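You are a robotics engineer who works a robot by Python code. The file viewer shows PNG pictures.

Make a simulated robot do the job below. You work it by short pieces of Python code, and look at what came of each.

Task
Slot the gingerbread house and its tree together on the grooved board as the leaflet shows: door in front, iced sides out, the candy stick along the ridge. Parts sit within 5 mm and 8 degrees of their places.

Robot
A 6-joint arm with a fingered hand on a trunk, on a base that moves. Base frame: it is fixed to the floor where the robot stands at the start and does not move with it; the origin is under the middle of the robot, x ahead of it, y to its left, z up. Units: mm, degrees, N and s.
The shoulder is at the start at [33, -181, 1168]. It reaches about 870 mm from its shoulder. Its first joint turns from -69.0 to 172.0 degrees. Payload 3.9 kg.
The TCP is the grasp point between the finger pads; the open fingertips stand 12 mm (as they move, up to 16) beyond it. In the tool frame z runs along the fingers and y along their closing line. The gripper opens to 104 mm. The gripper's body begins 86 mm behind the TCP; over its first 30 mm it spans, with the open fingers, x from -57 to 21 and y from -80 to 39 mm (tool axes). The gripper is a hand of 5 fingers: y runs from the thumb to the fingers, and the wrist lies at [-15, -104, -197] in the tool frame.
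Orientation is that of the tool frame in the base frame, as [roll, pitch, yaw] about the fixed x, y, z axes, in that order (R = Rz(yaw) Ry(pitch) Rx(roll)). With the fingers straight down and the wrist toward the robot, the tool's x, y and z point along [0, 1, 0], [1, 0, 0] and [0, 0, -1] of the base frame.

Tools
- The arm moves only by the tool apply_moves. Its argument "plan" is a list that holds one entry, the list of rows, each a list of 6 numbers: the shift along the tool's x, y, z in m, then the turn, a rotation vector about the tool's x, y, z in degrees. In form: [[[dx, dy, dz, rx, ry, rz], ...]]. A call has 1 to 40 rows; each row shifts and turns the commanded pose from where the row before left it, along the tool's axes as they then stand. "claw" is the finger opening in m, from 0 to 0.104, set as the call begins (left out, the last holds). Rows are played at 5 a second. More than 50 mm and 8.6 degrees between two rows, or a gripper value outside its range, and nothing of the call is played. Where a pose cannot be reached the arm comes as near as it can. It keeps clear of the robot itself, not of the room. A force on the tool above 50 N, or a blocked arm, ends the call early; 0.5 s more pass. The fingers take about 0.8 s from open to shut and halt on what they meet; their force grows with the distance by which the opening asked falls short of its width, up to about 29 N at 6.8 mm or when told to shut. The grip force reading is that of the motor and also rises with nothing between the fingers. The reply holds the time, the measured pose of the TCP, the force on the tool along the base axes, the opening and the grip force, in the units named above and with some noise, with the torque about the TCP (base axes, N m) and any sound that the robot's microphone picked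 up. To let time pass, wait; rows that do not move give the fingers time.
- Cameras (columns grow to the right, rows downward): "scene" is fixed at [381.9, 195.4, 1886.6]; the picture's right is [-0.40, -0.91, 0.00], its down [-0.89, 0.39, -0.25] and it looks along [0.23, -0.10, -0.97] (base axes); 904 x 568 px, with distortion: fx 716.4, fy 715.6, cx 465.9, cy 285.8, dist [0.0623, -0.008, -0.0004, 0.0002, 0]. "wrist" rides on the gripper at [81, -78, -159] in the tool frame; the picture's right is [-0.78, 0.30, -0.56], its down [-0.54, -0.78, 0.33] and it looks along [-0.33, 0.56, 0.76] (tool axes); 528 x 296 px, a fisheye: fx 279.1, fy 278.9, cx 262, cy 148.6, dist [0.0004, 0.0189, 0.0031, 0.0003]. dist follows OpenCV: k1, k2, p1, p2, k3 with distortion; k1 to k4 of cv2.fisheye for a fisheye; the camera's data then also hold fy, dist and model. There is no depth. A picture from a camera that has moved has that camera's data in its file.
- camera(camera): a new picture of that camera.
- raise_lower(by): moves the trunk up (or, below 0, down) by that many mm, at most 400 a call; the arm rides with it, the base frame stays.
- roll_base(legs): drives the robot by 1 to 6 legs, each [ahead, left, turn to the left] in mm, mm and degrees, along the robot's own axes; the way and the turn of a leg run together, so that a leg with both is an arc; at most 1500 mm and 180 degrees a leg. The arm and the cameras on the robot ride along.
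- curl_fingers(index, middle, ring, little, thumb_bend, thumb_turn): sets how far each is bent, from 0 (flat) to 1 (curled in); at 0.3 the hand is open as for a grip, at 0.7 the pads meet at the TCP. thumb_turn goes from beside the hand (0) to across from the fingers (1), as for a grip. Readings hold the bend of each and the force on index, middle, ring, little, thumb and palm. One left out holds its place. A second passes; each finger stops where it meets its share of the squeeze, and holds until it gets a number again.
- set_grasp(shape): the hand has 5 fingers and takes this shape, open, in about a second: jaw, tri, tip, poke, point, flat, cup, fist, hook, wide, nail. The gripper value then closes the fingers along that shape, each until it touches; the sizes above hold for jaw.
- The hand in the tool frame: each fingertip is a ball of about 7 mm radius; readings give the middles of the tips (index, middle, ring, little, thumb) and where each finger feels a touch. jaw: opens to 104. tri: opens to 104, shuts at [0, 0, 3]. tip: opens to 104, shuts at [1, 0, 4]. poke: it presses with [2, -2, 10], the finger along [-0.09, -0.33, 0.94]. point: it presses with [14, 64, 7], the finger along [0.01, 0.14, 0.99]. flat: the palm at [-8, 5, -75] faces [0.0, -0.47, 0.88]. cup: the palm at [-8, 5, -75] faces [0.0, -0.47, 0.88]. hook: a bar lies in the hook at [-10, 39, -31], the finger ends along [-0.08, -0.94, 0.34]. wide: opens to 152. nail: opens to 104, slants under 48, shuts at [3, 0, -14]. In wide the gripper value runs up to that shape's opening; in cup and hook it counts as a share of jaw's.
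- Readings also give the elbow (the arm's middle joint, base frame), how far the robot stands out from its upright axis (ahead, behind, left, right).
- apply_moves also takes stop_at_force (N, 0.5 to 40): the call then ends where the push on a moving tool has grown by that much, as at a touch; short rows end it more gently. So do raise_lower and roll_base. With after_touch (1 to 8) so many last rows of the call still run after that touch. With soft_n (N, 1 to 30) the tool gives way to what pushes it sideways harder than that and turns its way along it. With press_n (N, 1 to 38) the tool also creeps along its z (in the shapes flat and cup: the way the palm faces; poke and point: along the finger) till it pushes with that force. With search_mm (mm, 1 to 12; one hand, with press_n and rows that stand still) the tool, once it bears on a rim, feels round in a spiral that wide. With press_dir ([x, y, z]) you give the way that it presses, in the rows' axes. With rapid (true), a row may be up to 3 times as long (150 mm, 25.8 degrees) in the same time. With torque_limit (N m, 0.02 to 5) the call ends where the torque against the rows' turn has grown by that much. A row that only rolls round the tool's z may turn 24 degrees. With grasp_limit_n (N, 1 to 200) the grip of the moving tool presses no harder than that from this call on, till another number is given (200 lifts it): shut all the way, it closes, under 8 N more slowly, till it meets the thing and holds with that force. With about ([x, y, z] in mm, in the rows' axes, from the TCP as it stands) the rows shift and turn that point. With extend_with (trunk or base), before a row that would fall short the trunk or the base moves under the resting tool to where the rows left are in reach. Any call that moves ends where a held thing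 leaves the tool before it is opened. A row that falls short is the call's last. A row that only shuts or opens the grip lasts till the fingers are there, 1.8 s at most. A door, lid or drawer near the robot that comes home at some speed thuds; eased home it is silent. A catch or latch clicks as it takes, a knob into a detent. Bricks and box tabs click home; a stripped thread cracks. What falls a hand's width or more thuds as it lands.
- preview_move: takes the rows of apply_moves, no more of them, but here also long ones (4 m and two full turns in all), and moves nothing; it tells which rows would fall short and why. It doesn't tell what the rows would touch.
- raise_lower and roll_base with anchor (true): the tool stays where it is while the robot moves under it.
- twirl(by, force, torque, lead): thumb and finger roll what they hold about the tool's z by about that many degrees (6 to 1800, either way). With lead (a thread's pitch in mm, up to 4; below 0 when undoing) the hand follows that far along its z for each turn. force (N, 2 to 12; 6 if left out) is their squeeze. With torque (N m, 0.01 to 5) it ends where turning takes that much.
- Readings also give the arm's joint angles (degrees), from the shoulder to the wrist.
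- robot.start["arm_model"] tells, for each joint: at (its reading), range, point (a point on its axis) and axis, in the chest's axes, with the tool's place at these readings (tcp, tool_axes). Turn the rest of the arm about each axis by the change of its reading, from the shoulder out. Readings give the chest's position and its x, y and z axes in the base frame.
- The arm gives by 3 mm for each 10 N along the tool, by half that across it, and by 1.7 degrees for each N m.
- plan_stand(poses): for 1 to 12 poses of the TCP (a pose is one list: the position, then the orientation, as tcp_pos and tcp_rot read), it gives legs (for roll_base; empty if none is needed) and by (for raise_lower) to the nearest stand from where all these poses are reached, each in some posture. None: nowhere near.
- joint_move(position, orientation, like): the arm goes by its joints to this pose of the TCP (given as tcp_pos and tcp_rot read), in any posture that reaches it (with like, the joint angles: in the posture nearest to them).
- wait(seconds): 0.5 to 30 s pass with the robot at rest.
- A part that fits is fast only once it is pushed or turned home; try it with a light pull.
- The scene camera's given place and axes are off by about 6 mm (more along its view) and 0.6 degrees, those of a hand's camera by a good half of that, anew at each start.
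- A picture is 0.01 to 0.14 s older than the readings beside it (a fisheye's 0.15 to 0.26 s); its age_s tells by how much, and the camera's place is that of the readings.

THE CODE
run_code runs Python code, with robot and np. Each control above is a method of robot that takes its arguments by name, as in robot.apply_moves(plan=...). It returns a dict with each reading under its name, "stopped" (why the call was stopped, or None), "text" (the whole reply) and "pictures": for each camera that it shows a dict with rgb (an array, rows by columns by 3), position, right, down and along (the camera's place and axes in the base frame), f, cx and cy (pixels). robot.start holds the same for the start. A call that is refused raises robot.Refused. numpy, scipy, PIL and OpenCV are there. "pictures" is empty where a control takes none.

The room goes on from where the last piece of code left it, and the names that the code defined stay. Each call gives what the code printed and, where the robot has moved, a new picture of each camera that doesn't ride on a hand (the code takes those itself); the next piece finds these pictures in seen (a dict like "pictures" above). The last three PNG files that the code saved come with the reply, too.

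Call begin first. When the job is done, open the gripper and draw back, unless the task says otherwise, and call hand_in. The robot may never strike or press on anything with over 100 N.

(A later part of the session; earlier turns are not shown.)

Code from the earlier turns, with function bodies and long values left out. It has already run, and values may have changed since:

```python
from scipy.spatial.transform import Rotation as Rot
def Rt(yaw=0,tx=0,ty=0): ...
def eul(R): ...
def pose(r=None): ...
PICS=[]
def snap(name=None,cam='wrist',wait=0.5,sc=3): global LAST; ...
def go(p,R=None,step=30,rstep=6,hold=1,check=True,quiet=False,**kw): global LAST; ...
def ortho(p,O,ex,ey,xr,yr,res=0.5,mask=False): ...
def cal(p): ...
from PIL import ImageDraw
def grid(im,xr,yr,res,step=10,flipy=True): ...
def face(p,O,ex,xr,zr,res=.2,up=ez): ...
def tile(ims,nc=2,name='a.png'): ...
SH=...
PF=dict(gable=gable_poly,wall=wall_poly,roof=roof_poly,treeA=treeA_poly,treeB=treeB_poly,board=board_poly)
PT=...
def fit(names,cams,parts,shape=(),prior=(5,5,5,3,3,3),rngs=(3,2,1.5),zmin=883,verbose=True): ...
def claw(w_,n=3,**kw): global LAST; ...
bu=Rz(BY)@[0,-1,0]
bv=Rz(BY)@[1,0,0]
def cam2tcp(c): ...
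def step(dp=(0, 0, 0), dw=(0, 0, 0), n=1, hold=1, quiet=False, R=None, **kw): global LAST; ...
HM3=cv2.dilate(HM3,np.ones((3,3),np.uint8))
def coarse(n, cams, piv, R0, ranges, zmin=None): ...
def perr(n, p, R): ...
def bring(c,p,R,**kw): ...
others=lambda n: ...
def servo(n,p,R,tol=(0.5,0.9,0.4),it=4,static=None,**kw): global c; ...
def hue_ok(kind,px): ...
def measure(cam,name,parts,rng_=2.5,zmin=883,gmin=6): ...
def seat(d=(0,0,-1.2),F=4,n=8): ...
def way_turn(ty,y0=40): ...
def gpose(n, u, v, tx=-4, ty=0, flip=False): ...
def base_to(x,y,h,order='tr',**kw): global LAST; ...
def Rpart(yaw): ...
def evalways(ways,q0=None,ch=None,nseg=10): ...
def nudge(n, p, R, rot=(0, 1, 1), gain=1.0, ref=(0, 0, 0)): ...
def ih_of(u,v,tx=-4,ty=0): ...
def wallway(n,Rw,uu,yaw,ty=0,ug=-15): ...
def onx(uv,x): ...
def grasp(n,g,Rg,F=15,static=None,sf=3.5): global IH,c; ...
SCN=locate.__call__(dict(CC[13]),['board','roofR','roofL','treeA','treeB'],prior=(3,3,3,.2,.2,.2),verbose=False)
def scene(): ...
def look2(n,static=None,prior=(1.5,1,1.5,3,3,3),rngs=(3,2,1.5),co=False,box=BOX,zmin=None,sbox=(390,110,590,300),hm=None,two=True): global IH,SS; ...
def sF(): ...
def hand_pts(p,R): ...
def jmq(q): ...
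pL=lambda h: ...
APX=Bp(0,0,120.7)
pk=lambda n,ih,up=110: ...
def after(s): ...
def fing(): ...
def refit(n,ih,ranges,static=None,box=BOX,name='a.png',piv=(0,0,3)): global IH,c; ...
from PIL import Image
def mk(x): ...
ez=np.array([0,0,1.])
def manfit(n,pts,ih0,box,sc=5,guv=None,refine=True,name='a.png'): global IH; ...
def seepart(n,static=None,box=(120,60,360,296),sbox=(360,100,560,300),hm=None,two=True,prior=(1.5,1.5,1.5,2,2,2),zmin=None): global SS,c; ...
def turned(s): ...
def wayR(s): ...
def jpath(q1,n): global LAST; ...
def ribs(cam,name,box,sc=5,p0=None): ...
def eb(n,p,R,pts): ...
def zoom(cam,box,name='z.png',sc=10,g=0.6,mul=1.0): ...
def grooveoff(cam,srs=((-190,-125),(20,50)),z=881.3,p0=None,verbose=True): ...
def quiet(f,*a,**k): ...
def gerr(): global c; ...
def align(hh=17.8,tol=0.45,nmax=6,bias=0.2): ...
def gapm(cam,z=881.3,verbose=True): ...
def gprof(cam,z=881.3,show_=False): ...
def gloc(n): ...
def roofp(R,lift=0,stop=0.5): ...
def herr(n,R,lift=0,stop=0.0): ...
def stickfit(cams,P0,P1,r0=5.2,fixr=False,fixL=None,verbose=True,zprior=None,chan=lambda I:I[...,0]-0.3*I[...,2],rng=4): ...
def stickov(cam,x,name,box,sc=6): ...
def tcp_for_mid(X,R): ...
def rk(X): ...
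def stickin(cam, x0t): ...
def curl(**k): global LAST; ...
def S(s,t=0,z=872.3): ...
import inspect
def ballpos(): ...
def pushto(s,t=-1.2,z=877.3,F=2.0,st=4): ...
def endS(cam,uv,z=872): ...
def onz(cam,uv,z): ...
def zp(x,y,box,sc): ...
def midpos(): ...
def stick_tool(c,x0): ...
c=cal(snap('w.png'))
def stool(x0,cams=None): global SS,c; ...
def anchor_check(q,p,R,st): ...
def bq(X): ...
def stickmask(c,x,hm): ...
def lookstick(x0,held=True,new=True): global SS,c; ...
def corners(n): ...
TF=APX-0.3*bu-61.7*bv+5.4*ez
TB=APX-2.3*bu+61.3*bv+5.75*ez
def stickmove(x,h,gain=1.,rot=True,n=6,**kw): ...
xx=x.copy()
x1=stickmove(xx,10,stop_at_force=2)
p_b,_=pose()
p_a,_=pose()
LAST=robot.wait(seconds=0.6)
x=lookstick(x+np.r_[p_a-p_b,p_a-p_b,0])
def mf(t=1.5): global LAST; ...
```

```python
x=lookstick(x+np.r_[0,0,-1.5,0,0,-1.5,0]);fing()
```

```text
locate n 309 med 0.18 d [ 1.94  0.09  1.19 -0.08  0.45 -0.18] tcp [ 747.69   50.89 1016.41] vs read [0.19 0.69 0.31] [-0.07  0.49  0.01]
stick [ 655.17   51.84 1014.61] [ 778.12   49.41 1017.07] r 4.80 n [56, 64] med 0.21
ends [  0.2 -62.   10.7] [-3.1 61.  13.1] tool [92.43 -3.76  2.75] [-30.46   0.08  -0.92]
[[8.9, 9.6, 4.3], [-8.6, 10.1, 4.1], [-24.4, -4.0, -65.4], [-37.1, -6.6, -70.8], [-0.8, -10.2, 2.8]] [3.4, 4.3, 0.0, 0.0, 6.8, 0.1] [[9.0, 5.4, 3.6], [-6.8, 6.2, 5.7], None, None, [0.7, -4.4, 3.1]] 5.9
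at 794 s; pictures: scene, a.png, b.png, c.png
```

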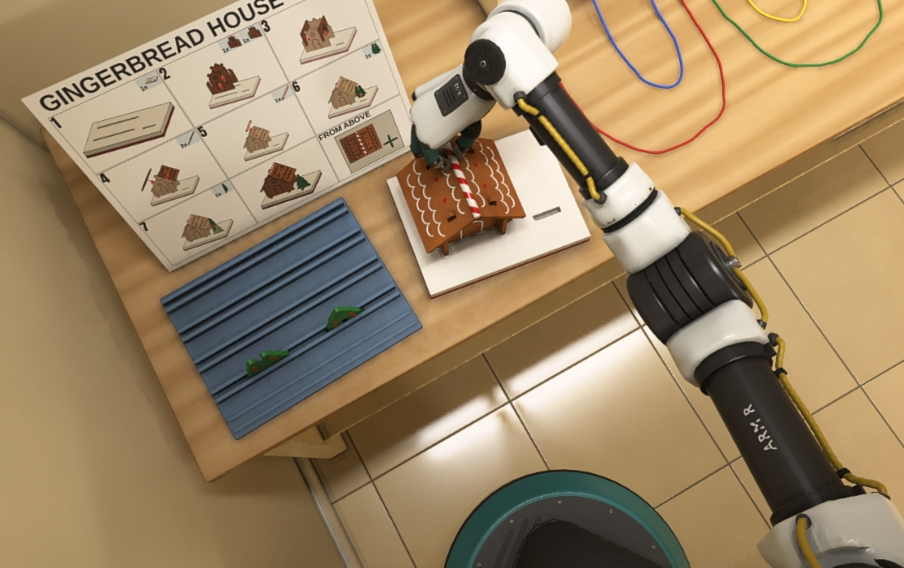

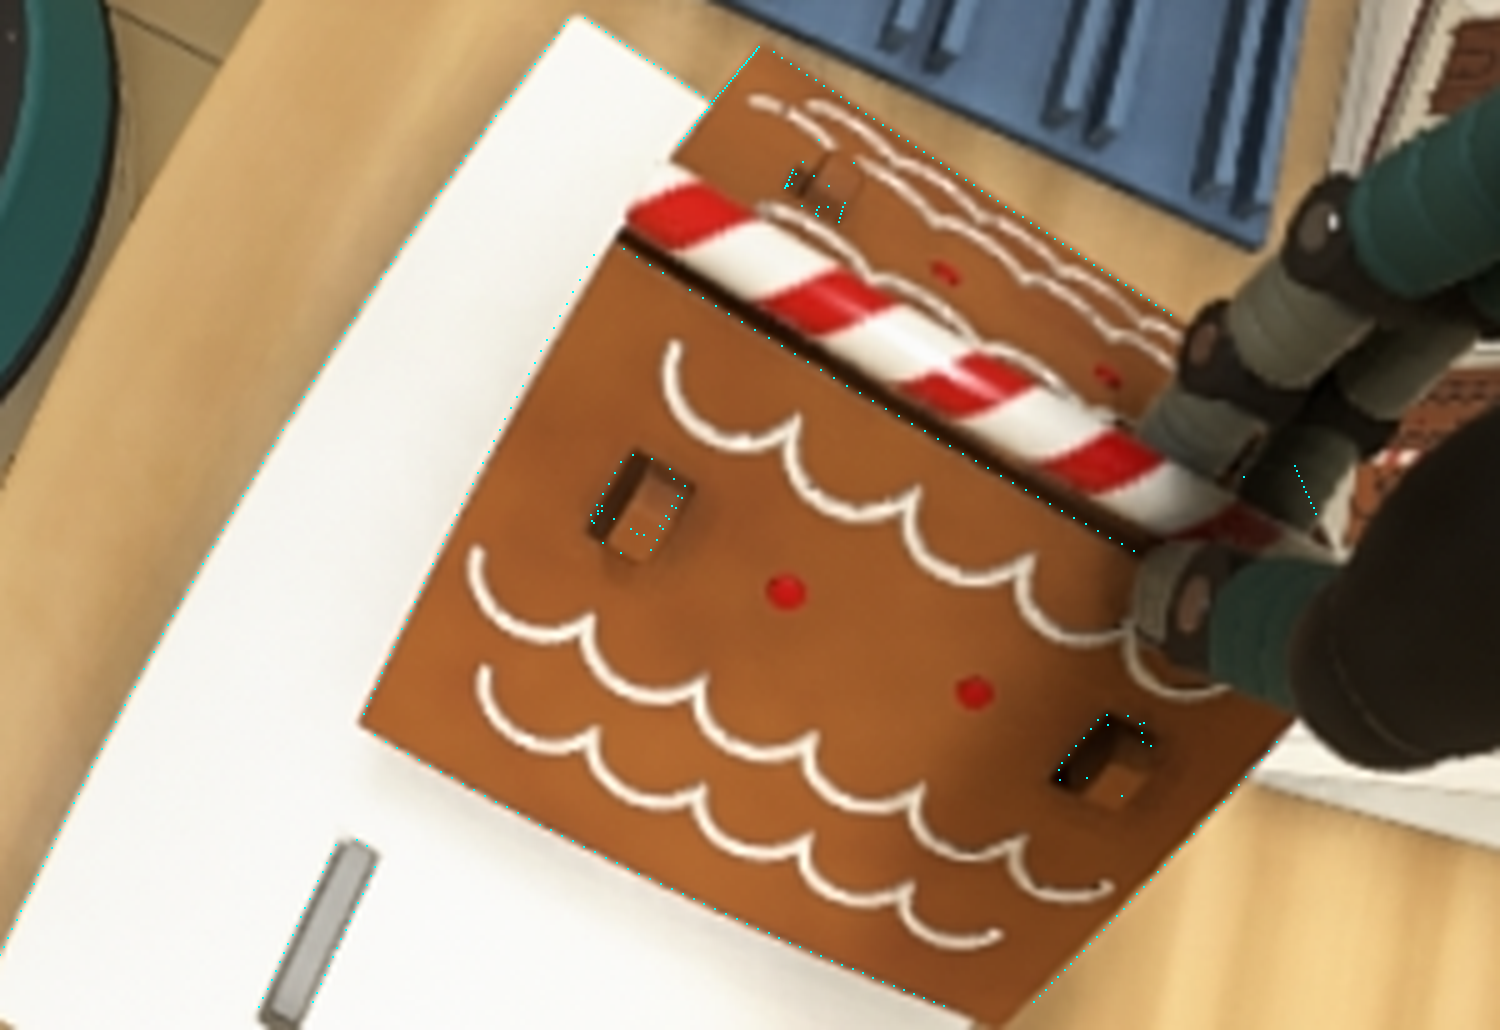

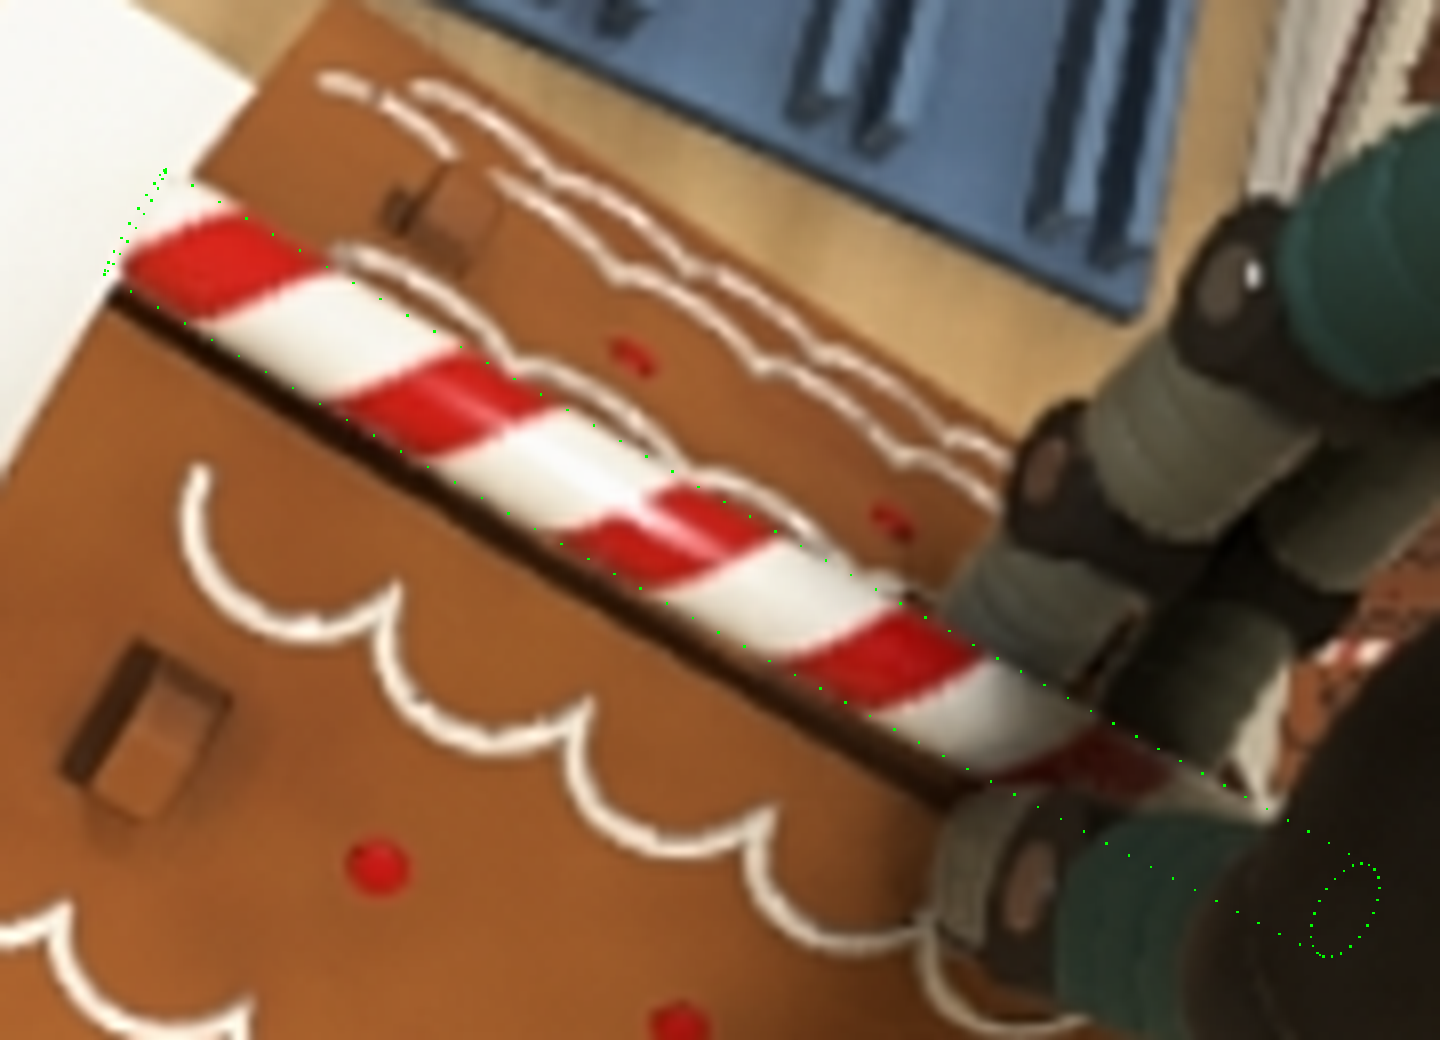

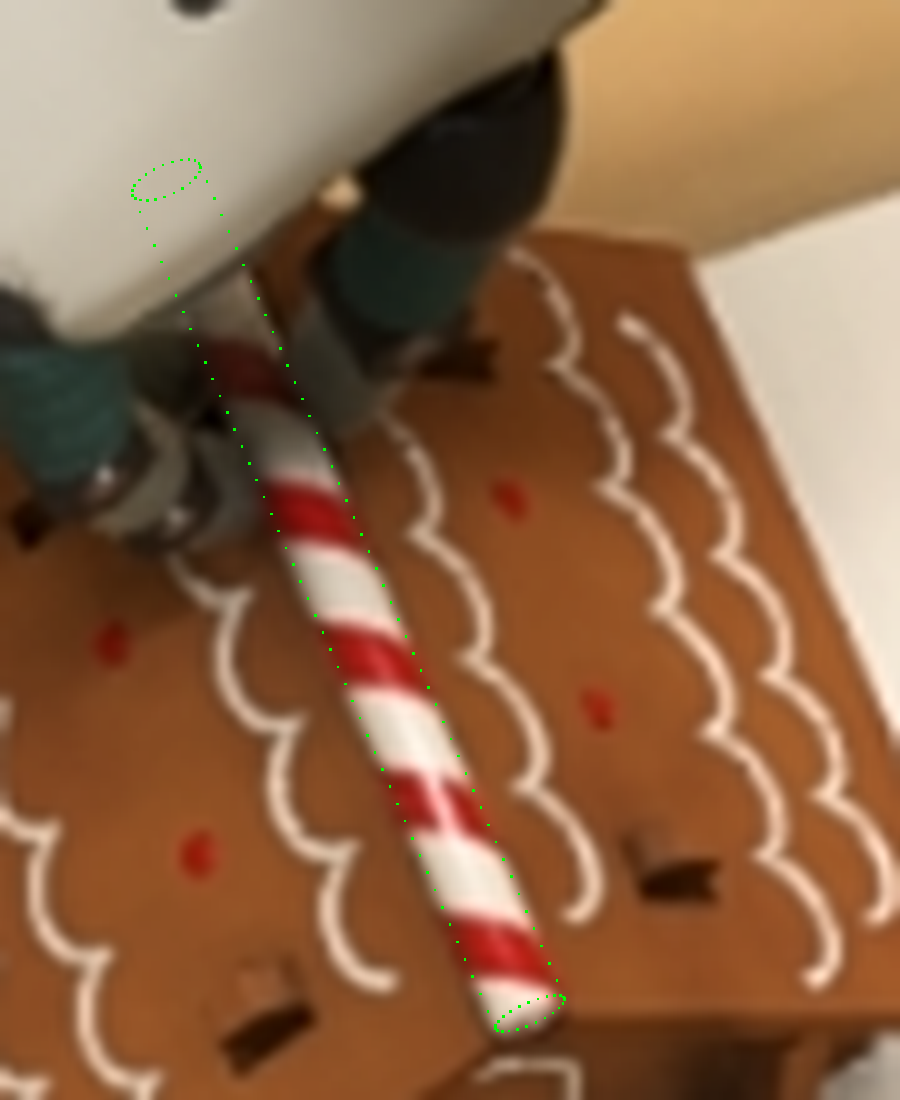

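```python
claw(0,n=5,grasp_limit_n=2);mf(1)
claw(0,n=5,grasp_limit_n=1);mf(1)
c=cal(snap('w.png'))
claw(9,n=5);mf(1)
x=lookstick(np.r_[TF+0.5*ez,TB+0.5*ez,4.8]);fing()
```

```text
w 5.3 F 2.4 [1.6, 2.9, 0.0, 0.0, 3.8, 0.1] [[8.9, 9.6, 4.3], [-7.9, 11.5, 3.5], [-25.9, -6.3, -60.5], [-36.2, -7.3, -66.3], [0.4, -10.8, 3.5]] [-0.4, 1.3, 1.3] None
[747.5, 50.2, 1016.0] F [-0.03, 0.03, 2.04] [1.6, 2.8, 0.0, 0.0, 3.6, 0.0] [[8.6, 4.9, 3.2], [-6.6, 7.4, 8.8], None, None, [-0.1, -4.9, 2.8]]
w 4.8 F 0.7 [1.2, 2.6, 0.1, 0.0, 2.7, 0.0] [[8.9, 9.6, 4.3], [-7.9, 11.5, 3.5], [-24.6, -6.8, -58.4], [-35.7, -7.5, -63.7], [0.4, -10.8, 3.5]] [0.2, 1.1, 1.2] None
[747.5, 50.3, 1016.0] F [-0.07, 0.92, 1.93] [1.1, 2.8, 0.0, 0.1, 2.7, 0.0] [[7.6, 5.8, 3.3], [-5.6, 7.0, 8.8], None, None, [-0.5, -5.2, 3.2]]
w 7.4 F 0.0 [0.1, 0.1, 0.1, 0.0, 0.1, 0.1] [[8.7, 12.6, 4.4], [-7.6, 13.2, 4.4], [-24.9, -6.2, -56.8], [-35.6, -7.6, -63.6], [0.2, -14.2, 3.1]] [0.7, -0.3, -0.2] None
[747.4, 48.6, 1016.2] F [-0.3, -0.11, 0.13] [0.0, 0.0, 0.0, 0.0, 0.0, 0.1] None
locate n 285 med 0.17 d [ 1.59  0.4   1.37 -0.07  0.47 -0.28] tcp [ 747.86   50.61 1015.5 ] vs read [ 0.46  2.01 -0.7 ] [-0.02  0.55 -0.02]
stick [ 655.43   51.78 1012.15] [ 778.38   47.64 1011.66] r 4.80 n [56, 65] med 0.21
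ends [  0.3 -61.7   8.2] [-1.3 61.3  7.7] tool [92.33 -3.53  4.39] [-30.67  -1.21   3.61]
[[8.7, 12.6, 4.4], [-7.6, 13.2, 4.4], [-24.9, -6.2, -56.8], [-35.6, -7.6, -63.6], [0.2, -14.2, 3.1]] [0.0, 0.1, 0.1, 0.0, 0.2, 0.1] None 0.1
at 802 s; pictures: scene, a.png, b.png, c.png
```

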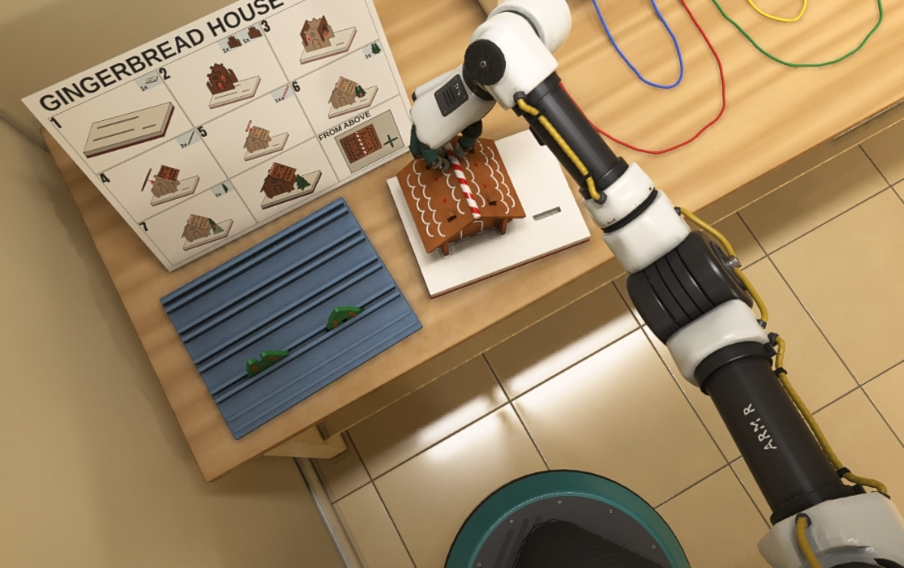

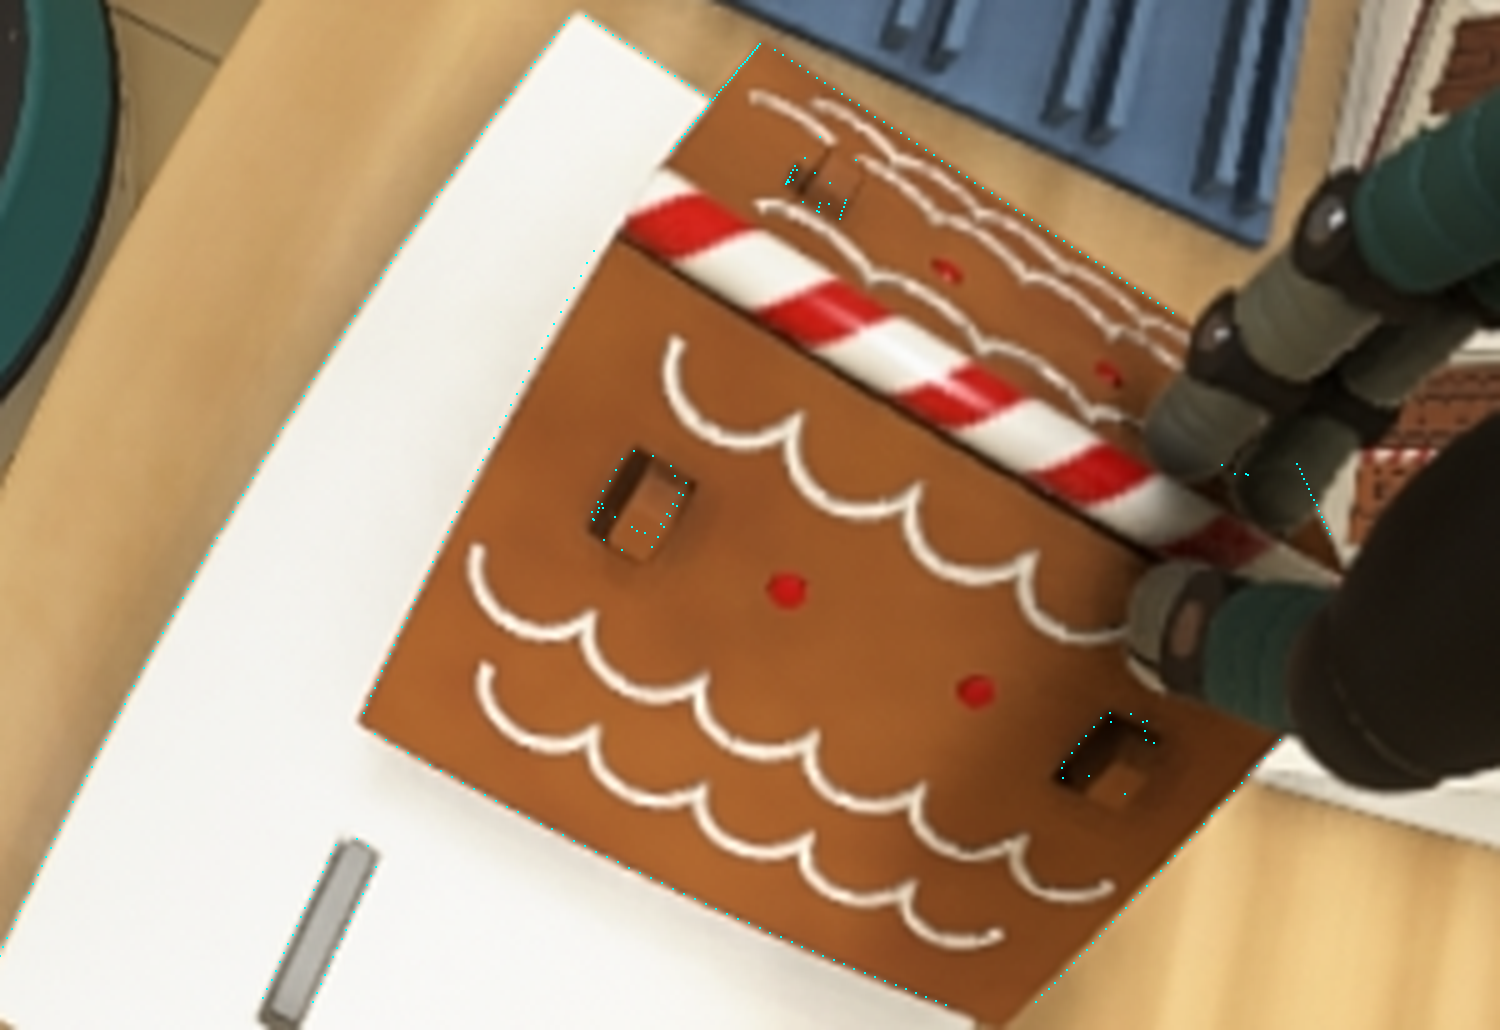

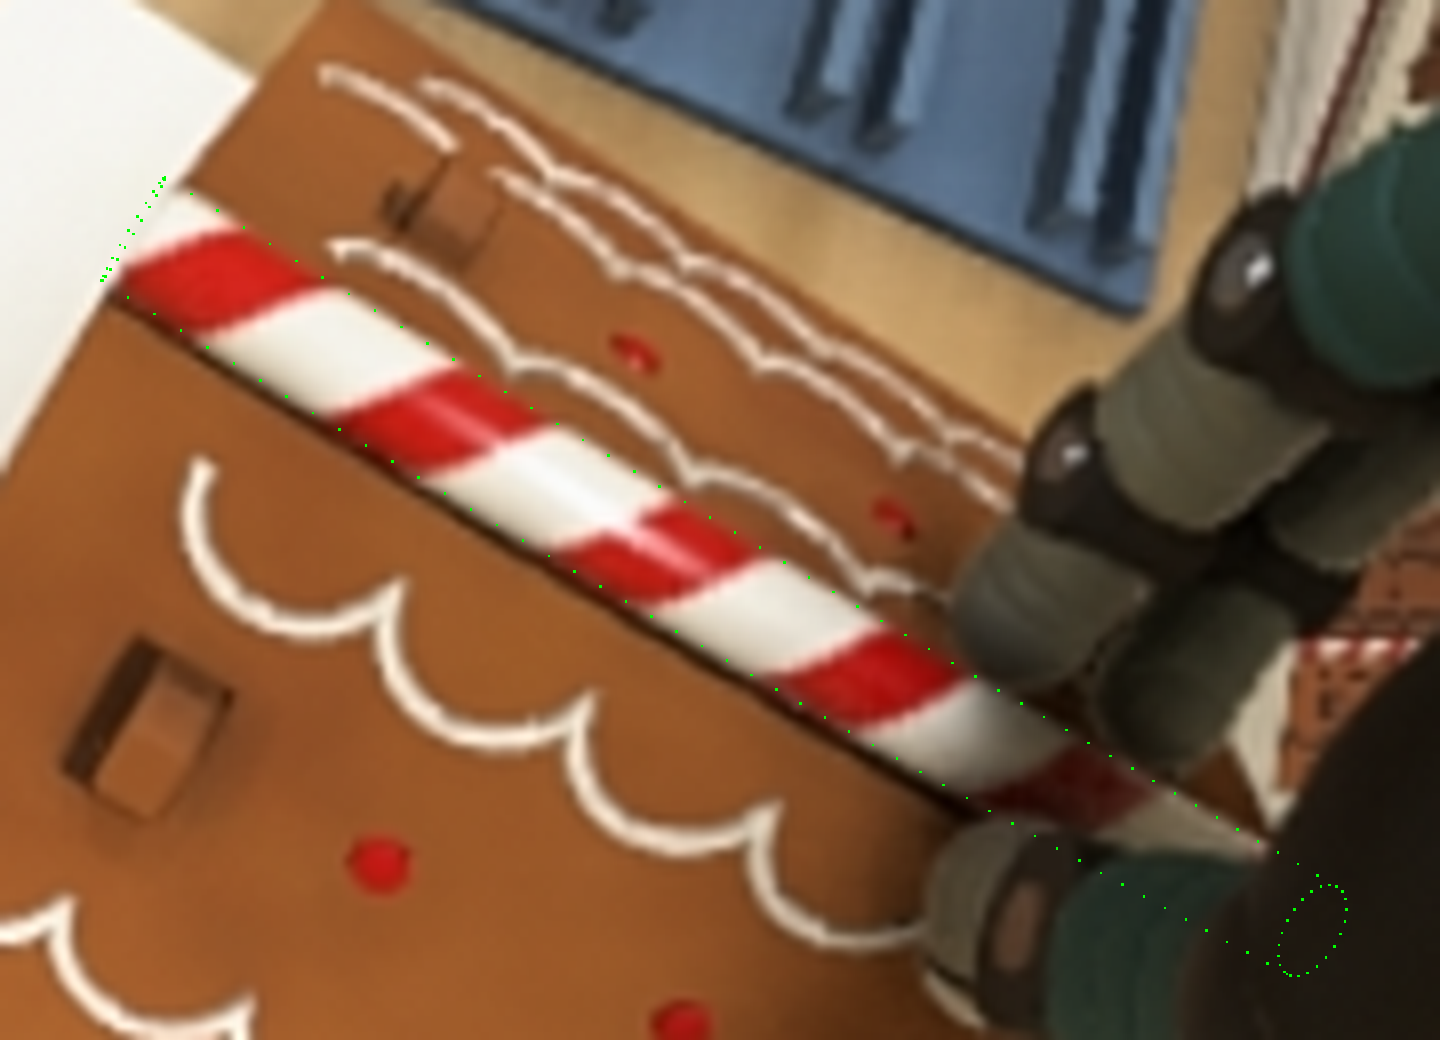

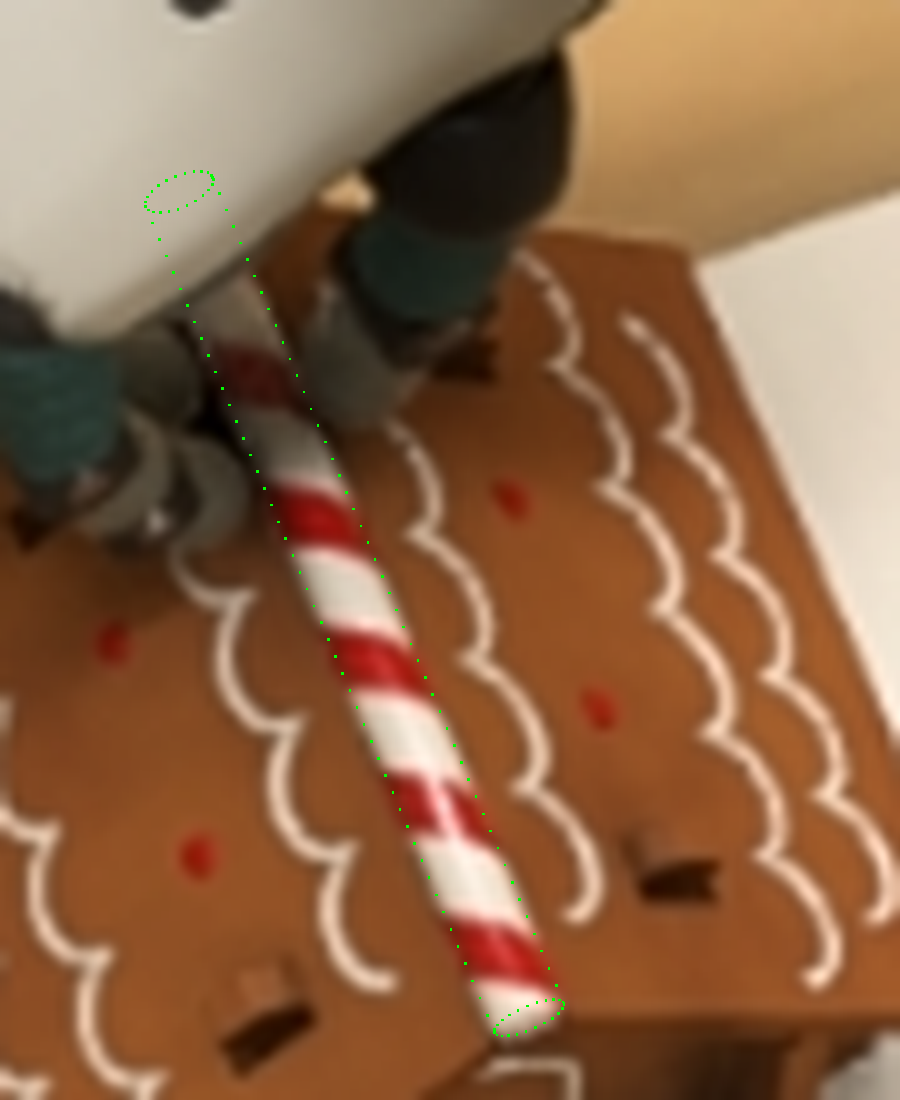

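```python
claw(18,n=4,grasp_limit_n=12)
step((0,0,45),n=6)
p1,R1=pose()
go(np.array([690,70,1075.]),Rt(60,-5),step=20)
x=lookstick(np.r_[TF+0.5*ez,TB+0.5*ez,4.8])
Image.fromarray(c['rgb']).resize((1584,888),Image.LANCZOS).save('w.png')
STKF=x.copy()
```

```text
w 17.2 F 0.0 [0.0, 0.0, 0.1, 0.1, 0.0, 0.0] [[9.2, 16.8, 3.9], [-8.3, 17.1, 4.0], [-25.7, -7.3, -55.8], [-35.9, -8.3, -62.2], [-0.4, -17.6, 3.5]] [-0.3, -0.1, 0.0] None
{'stopped': None, 'tcp_pos': [745.8, 51.5, 1062.5], 'tcp_rot': [-177.6, 0.0, 177.0], 'contact_force': [-0.4, 0.2, 1.0], 'mean force': None, 'gripper_width': 17.2, 'grip_force': 0.2}
{'clock': 807.8, 'stopped': None, 'tcp_pos': [689.9, 67.7, 1074.0], 'tcp_rot': [175.0, -0.2, 150.3], 'contact_force': [-0.5, -1.0, 0.0], 'gripper_width': 17.2, 'grip_force': 0.1, 'joint angles': [6.7, 71.2, 0.0, 102.9, 77.5, -58.7, -6.6]}
locate n 224 med 0.19 d [ 1.08 -0.85  1.09  0.21  0.11 -0.17] tcp [ 690.78   67.99 1073.74] vs read [ 0.88  0.39 -0.26] [-0.09  0.18 -0.25]
stick [ 655.43   51.86 1012.26] [ 778.37   47.11 1009.95] r 4.80 n [32, 38] med 0.20
ends [  0.2 -61.7   8.3] [-0.8 61.3  6. ] tool [ 22.24 -36.7   58.71] [-86.67  20.21  65.26]
at 808 s; pictures: scene, b.png, c.png, w.png
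```

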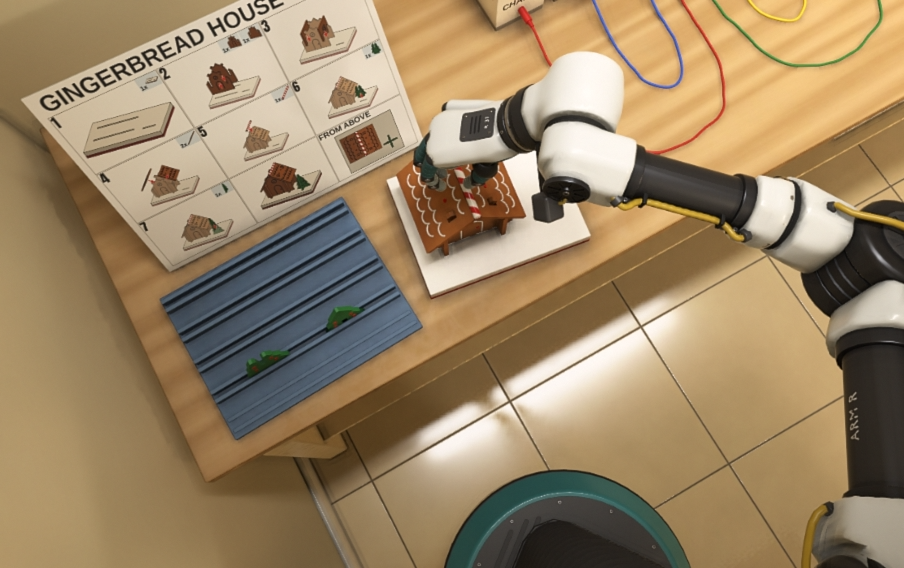

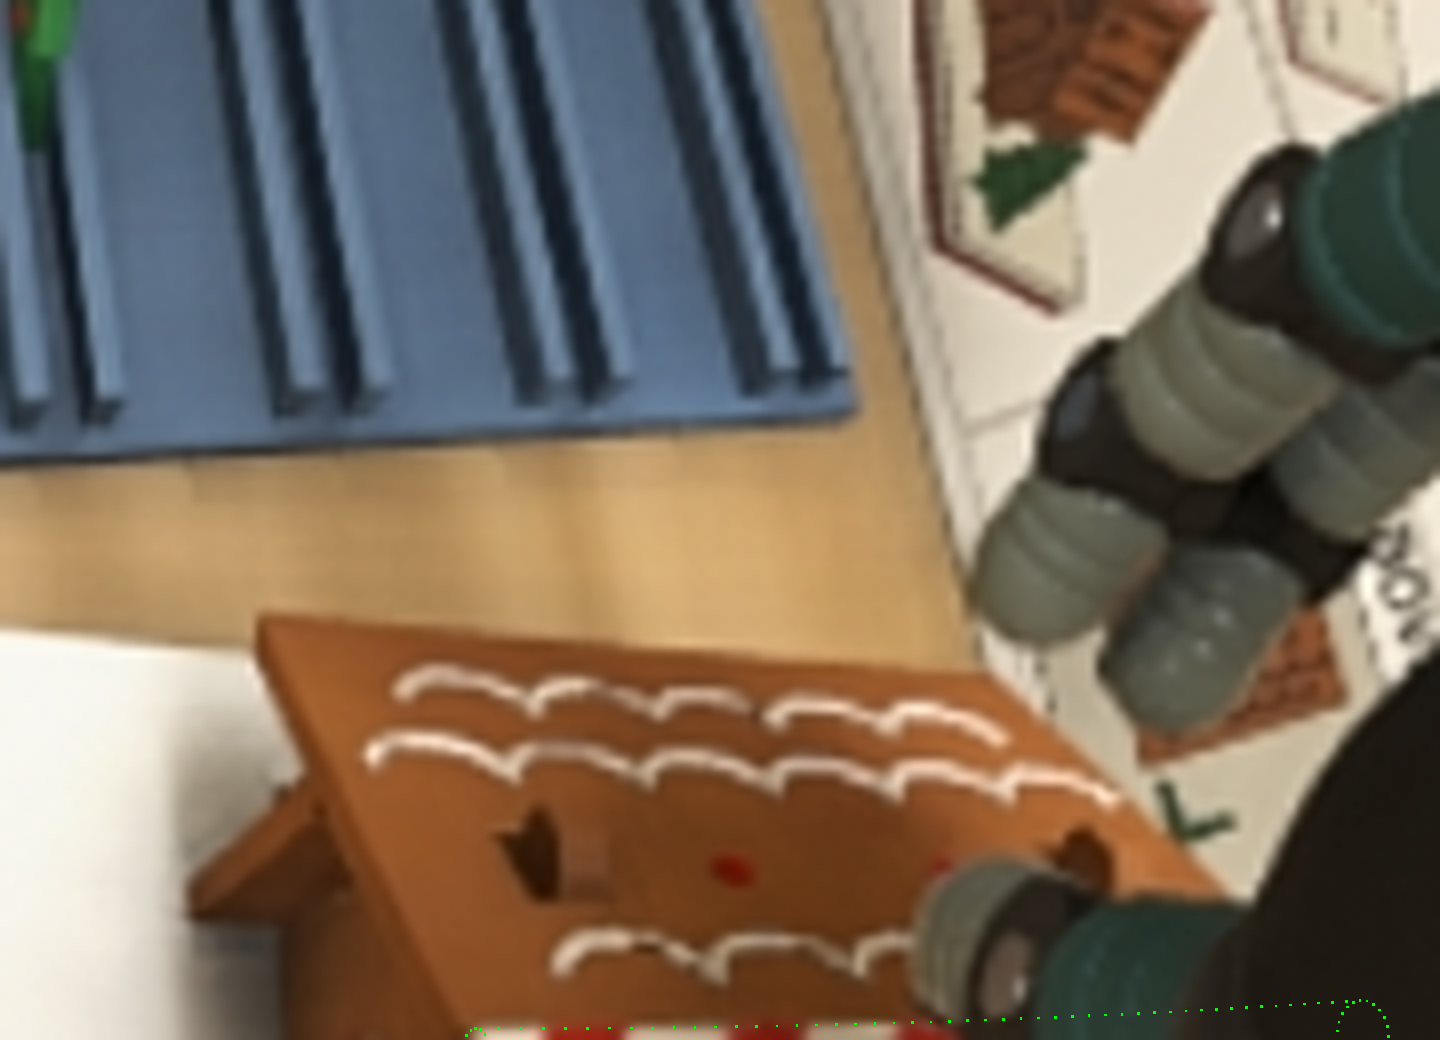

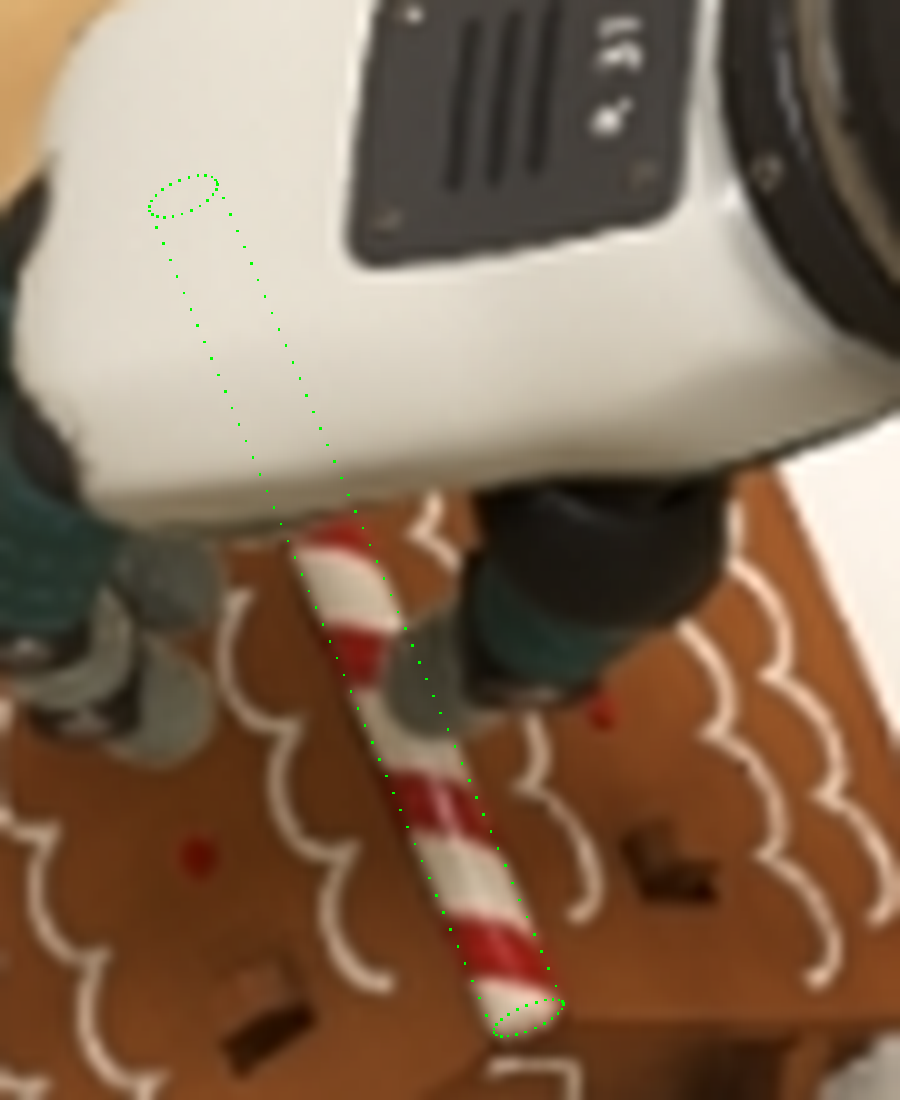

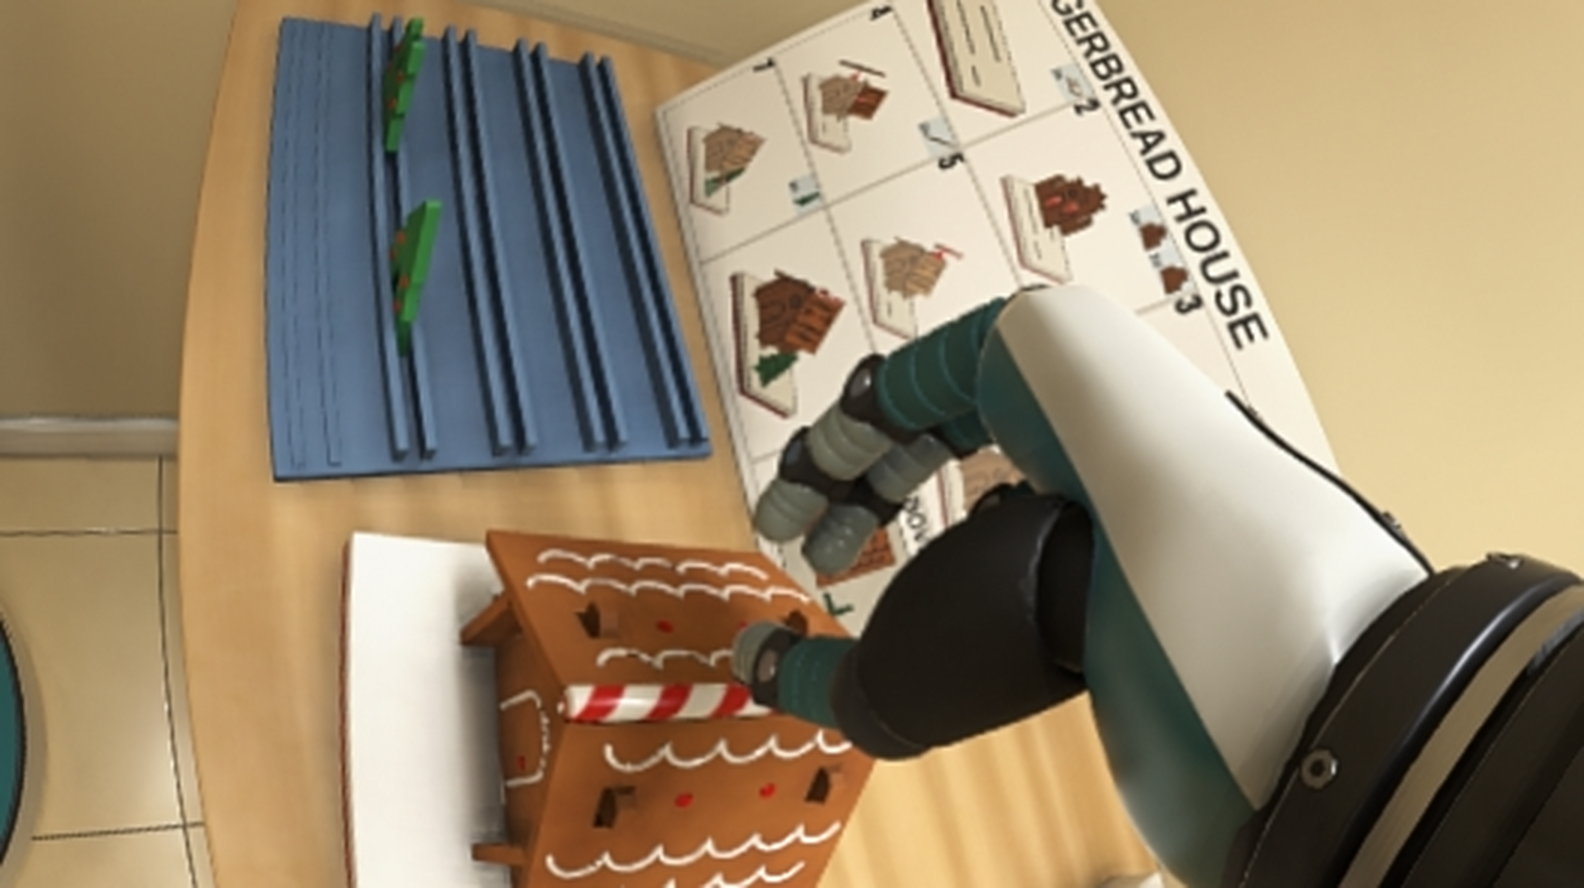

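```python
print(PF['treeA'](SH['treeA']));print(PF['treeB'](SH['treeB']))
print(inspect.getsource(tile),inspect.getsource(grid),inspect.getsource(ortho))
L=[(i,p) for i,p in enumerate(PICS) if p['cam']=='wrist'][-30:]
for i,p in L: print(i,p['tp'].round(),eul(p['tR']).round())
```

```text
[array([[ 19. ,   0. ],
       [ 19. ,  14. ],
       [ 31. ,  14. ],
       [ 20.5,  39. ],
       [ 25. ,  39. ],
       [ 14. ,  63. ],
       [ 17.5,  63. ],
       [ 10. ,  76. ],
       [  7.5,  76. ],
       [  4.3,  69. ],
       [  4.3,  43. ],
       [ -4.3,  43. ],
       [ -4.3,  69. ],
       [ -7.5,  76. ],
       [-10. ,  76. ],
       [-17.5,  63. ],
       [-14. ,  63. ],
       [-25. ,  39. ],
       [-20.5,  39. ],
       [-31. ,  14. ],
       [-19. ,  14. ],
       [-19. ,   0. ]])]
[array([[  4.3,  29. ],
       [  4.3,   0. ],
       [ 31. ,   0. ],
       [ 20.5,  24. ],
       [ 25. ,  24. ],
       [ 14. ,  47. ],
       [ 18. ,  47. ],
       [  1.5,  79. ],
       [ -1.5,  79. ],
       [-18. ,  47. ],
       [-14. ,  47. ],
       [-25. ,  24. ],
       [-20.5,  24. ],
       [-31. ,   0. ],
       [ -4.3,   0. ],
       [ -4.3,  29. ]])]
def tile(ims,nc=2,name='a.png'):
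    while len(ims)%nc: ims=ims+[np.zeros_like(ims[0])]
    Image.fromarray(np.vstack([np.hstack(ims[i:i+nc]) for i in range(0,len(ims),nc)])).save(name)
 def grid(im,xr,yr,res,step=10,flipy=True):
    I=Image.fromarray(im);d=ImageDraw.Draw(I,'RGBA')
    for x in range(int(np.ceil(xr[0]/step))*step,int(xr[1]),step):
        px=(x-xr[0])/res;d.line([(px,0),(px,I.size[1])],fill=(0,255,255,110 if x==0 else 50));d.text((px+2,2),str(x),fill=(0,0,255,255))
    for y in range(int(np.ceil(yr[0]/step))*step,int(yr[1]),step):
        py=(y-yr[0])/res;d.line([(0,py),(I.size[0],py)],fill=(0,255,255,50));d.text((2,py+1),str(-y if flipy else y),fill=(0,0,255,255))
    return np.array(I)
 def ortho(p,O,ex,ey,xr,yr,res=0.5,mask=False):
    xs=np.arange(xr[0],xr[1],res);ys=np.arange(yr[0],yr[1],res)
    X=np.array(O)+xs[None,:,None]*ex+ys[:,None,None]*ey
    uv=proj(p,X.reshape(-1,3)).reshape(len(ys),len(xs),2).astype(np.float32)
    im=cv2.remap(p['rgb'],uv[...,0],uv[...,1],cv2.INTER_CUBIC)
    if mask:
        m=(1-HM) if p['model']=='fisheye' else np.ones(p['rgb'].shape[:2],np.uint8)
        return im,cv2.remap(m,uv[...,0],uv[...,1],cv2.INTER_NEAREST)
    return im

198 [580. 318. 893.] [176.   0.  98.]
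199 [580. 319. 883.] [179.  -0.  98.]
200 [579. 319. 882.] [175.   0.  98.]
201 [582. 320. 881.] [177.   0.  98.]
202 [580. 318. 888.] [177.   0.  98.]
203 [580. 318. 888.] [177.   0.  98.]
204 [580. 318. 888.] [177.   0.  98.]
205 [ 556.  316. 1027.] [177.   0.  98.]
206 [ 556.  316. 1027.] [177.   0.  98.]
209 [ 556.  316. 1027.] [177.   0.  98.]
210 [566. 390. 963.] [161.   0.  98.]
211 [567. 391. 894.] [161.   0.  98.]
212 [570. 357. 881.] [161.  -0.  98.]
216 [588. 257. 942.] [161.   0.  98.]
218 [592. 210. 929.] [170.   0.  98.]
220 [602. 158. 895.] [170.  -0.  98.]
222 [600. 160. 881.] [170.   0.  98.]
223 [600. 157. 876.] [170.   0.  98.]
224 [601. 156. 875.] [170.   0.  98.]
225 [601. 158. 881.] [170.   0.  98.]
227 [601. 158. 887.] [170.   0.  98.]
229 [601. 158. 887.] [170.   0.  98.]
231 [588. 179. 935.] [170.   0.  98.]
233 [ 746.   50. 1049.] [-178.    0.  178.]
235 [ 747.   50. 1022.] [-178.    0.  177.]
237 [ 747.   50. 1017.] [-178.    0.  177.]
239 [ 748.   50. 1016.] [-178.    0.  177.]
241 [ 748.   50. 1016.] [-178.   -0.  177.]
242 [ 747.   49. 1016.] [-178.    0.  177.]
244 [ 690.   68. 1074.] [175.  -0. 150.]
at 808 s; pictures: none, as the robot has not moved
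```

```python
def faceov(n,cam,xr=(-40,40),zr=(-5,88),res=.125,side=1,gam=0.65):
    pt=PT[n];t=SH[pt['kind']]['t'];O=pt['p']+pt['R'][:,2]*t/2*side
    im=face(cam,O,pt['R'][:,0],xr,zr,res,up=pt['R'][:,1]);im=((im/255.)**gam*255).astype(np.uint8);I=Image.fromarray(im);d=ImageDraw.Draw(I)
    for pl in PF[pt['kind']](SH[pt['kind']]):
        q=[((a-xr[0])/res,(zr[1]-b)/res) for a,b in np.r_[pl,pl[:1]]];d.line(q,fill=(255,255,0),width=1)
    return np.array(I)
SH['treeA']['t']=6.6;SH['treeB']['t']=6.6
CA=[cal(PICS[i]) for i in (212,216,218)];CB=[cal(PICS[i]) for i in (220,222,218)]
for c_ in CA+CB: c_['hm']=HM3
SSr=dict(SCN,rgb=PICS[-1]['rgb'])
fit(['treeA'],CA+[SSr],PT,prior=(3,3,1.5,2,2,2),zmin=884)
fit(['treeB'],CB+[SSr],PT,prior=(3,3,1.5,2,2,2),zmin=884)
tile([faceov('treeA',c_) for c_ in CA],3,'a.png');tile([faceov('treeB',c_) for c_ in CB],3,'b.png')
print(PT['treeA'],PT['treeB'])
```

```text
n 252 med 0.48
  treeA d [ 0.08  1.17  1.23  0.17 -0.59 -0.19] sd [0.08 0.22 0.15 0.36 0.45 0.21]
n 214 med 0.32
  treeB d [ 0.04  2.13  2.02 -0.54  0.91 -0.37] sd [0.07 0.21 0.18 0.36 0.49 0.18]
{'kind': 'treeA', 'p': array([615.32, 385.17, 867.17]), 'R': array([[ 0.13, -0.  , -0.99],
       [-0.99, -0.  , -0.13],
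       [-0.  ,  1.  , -0.  ]])} {'kind': 'treeB', 'p': array([631.12, 266.97, 868.13]), 'R': array([[ 0.17,  0.01, -0.99],
       [-0.99, -0.01, -0.17],
       [-0.01,  1.  ,  0.01]])}
at 808 s; pictures: a.png, b.png
```

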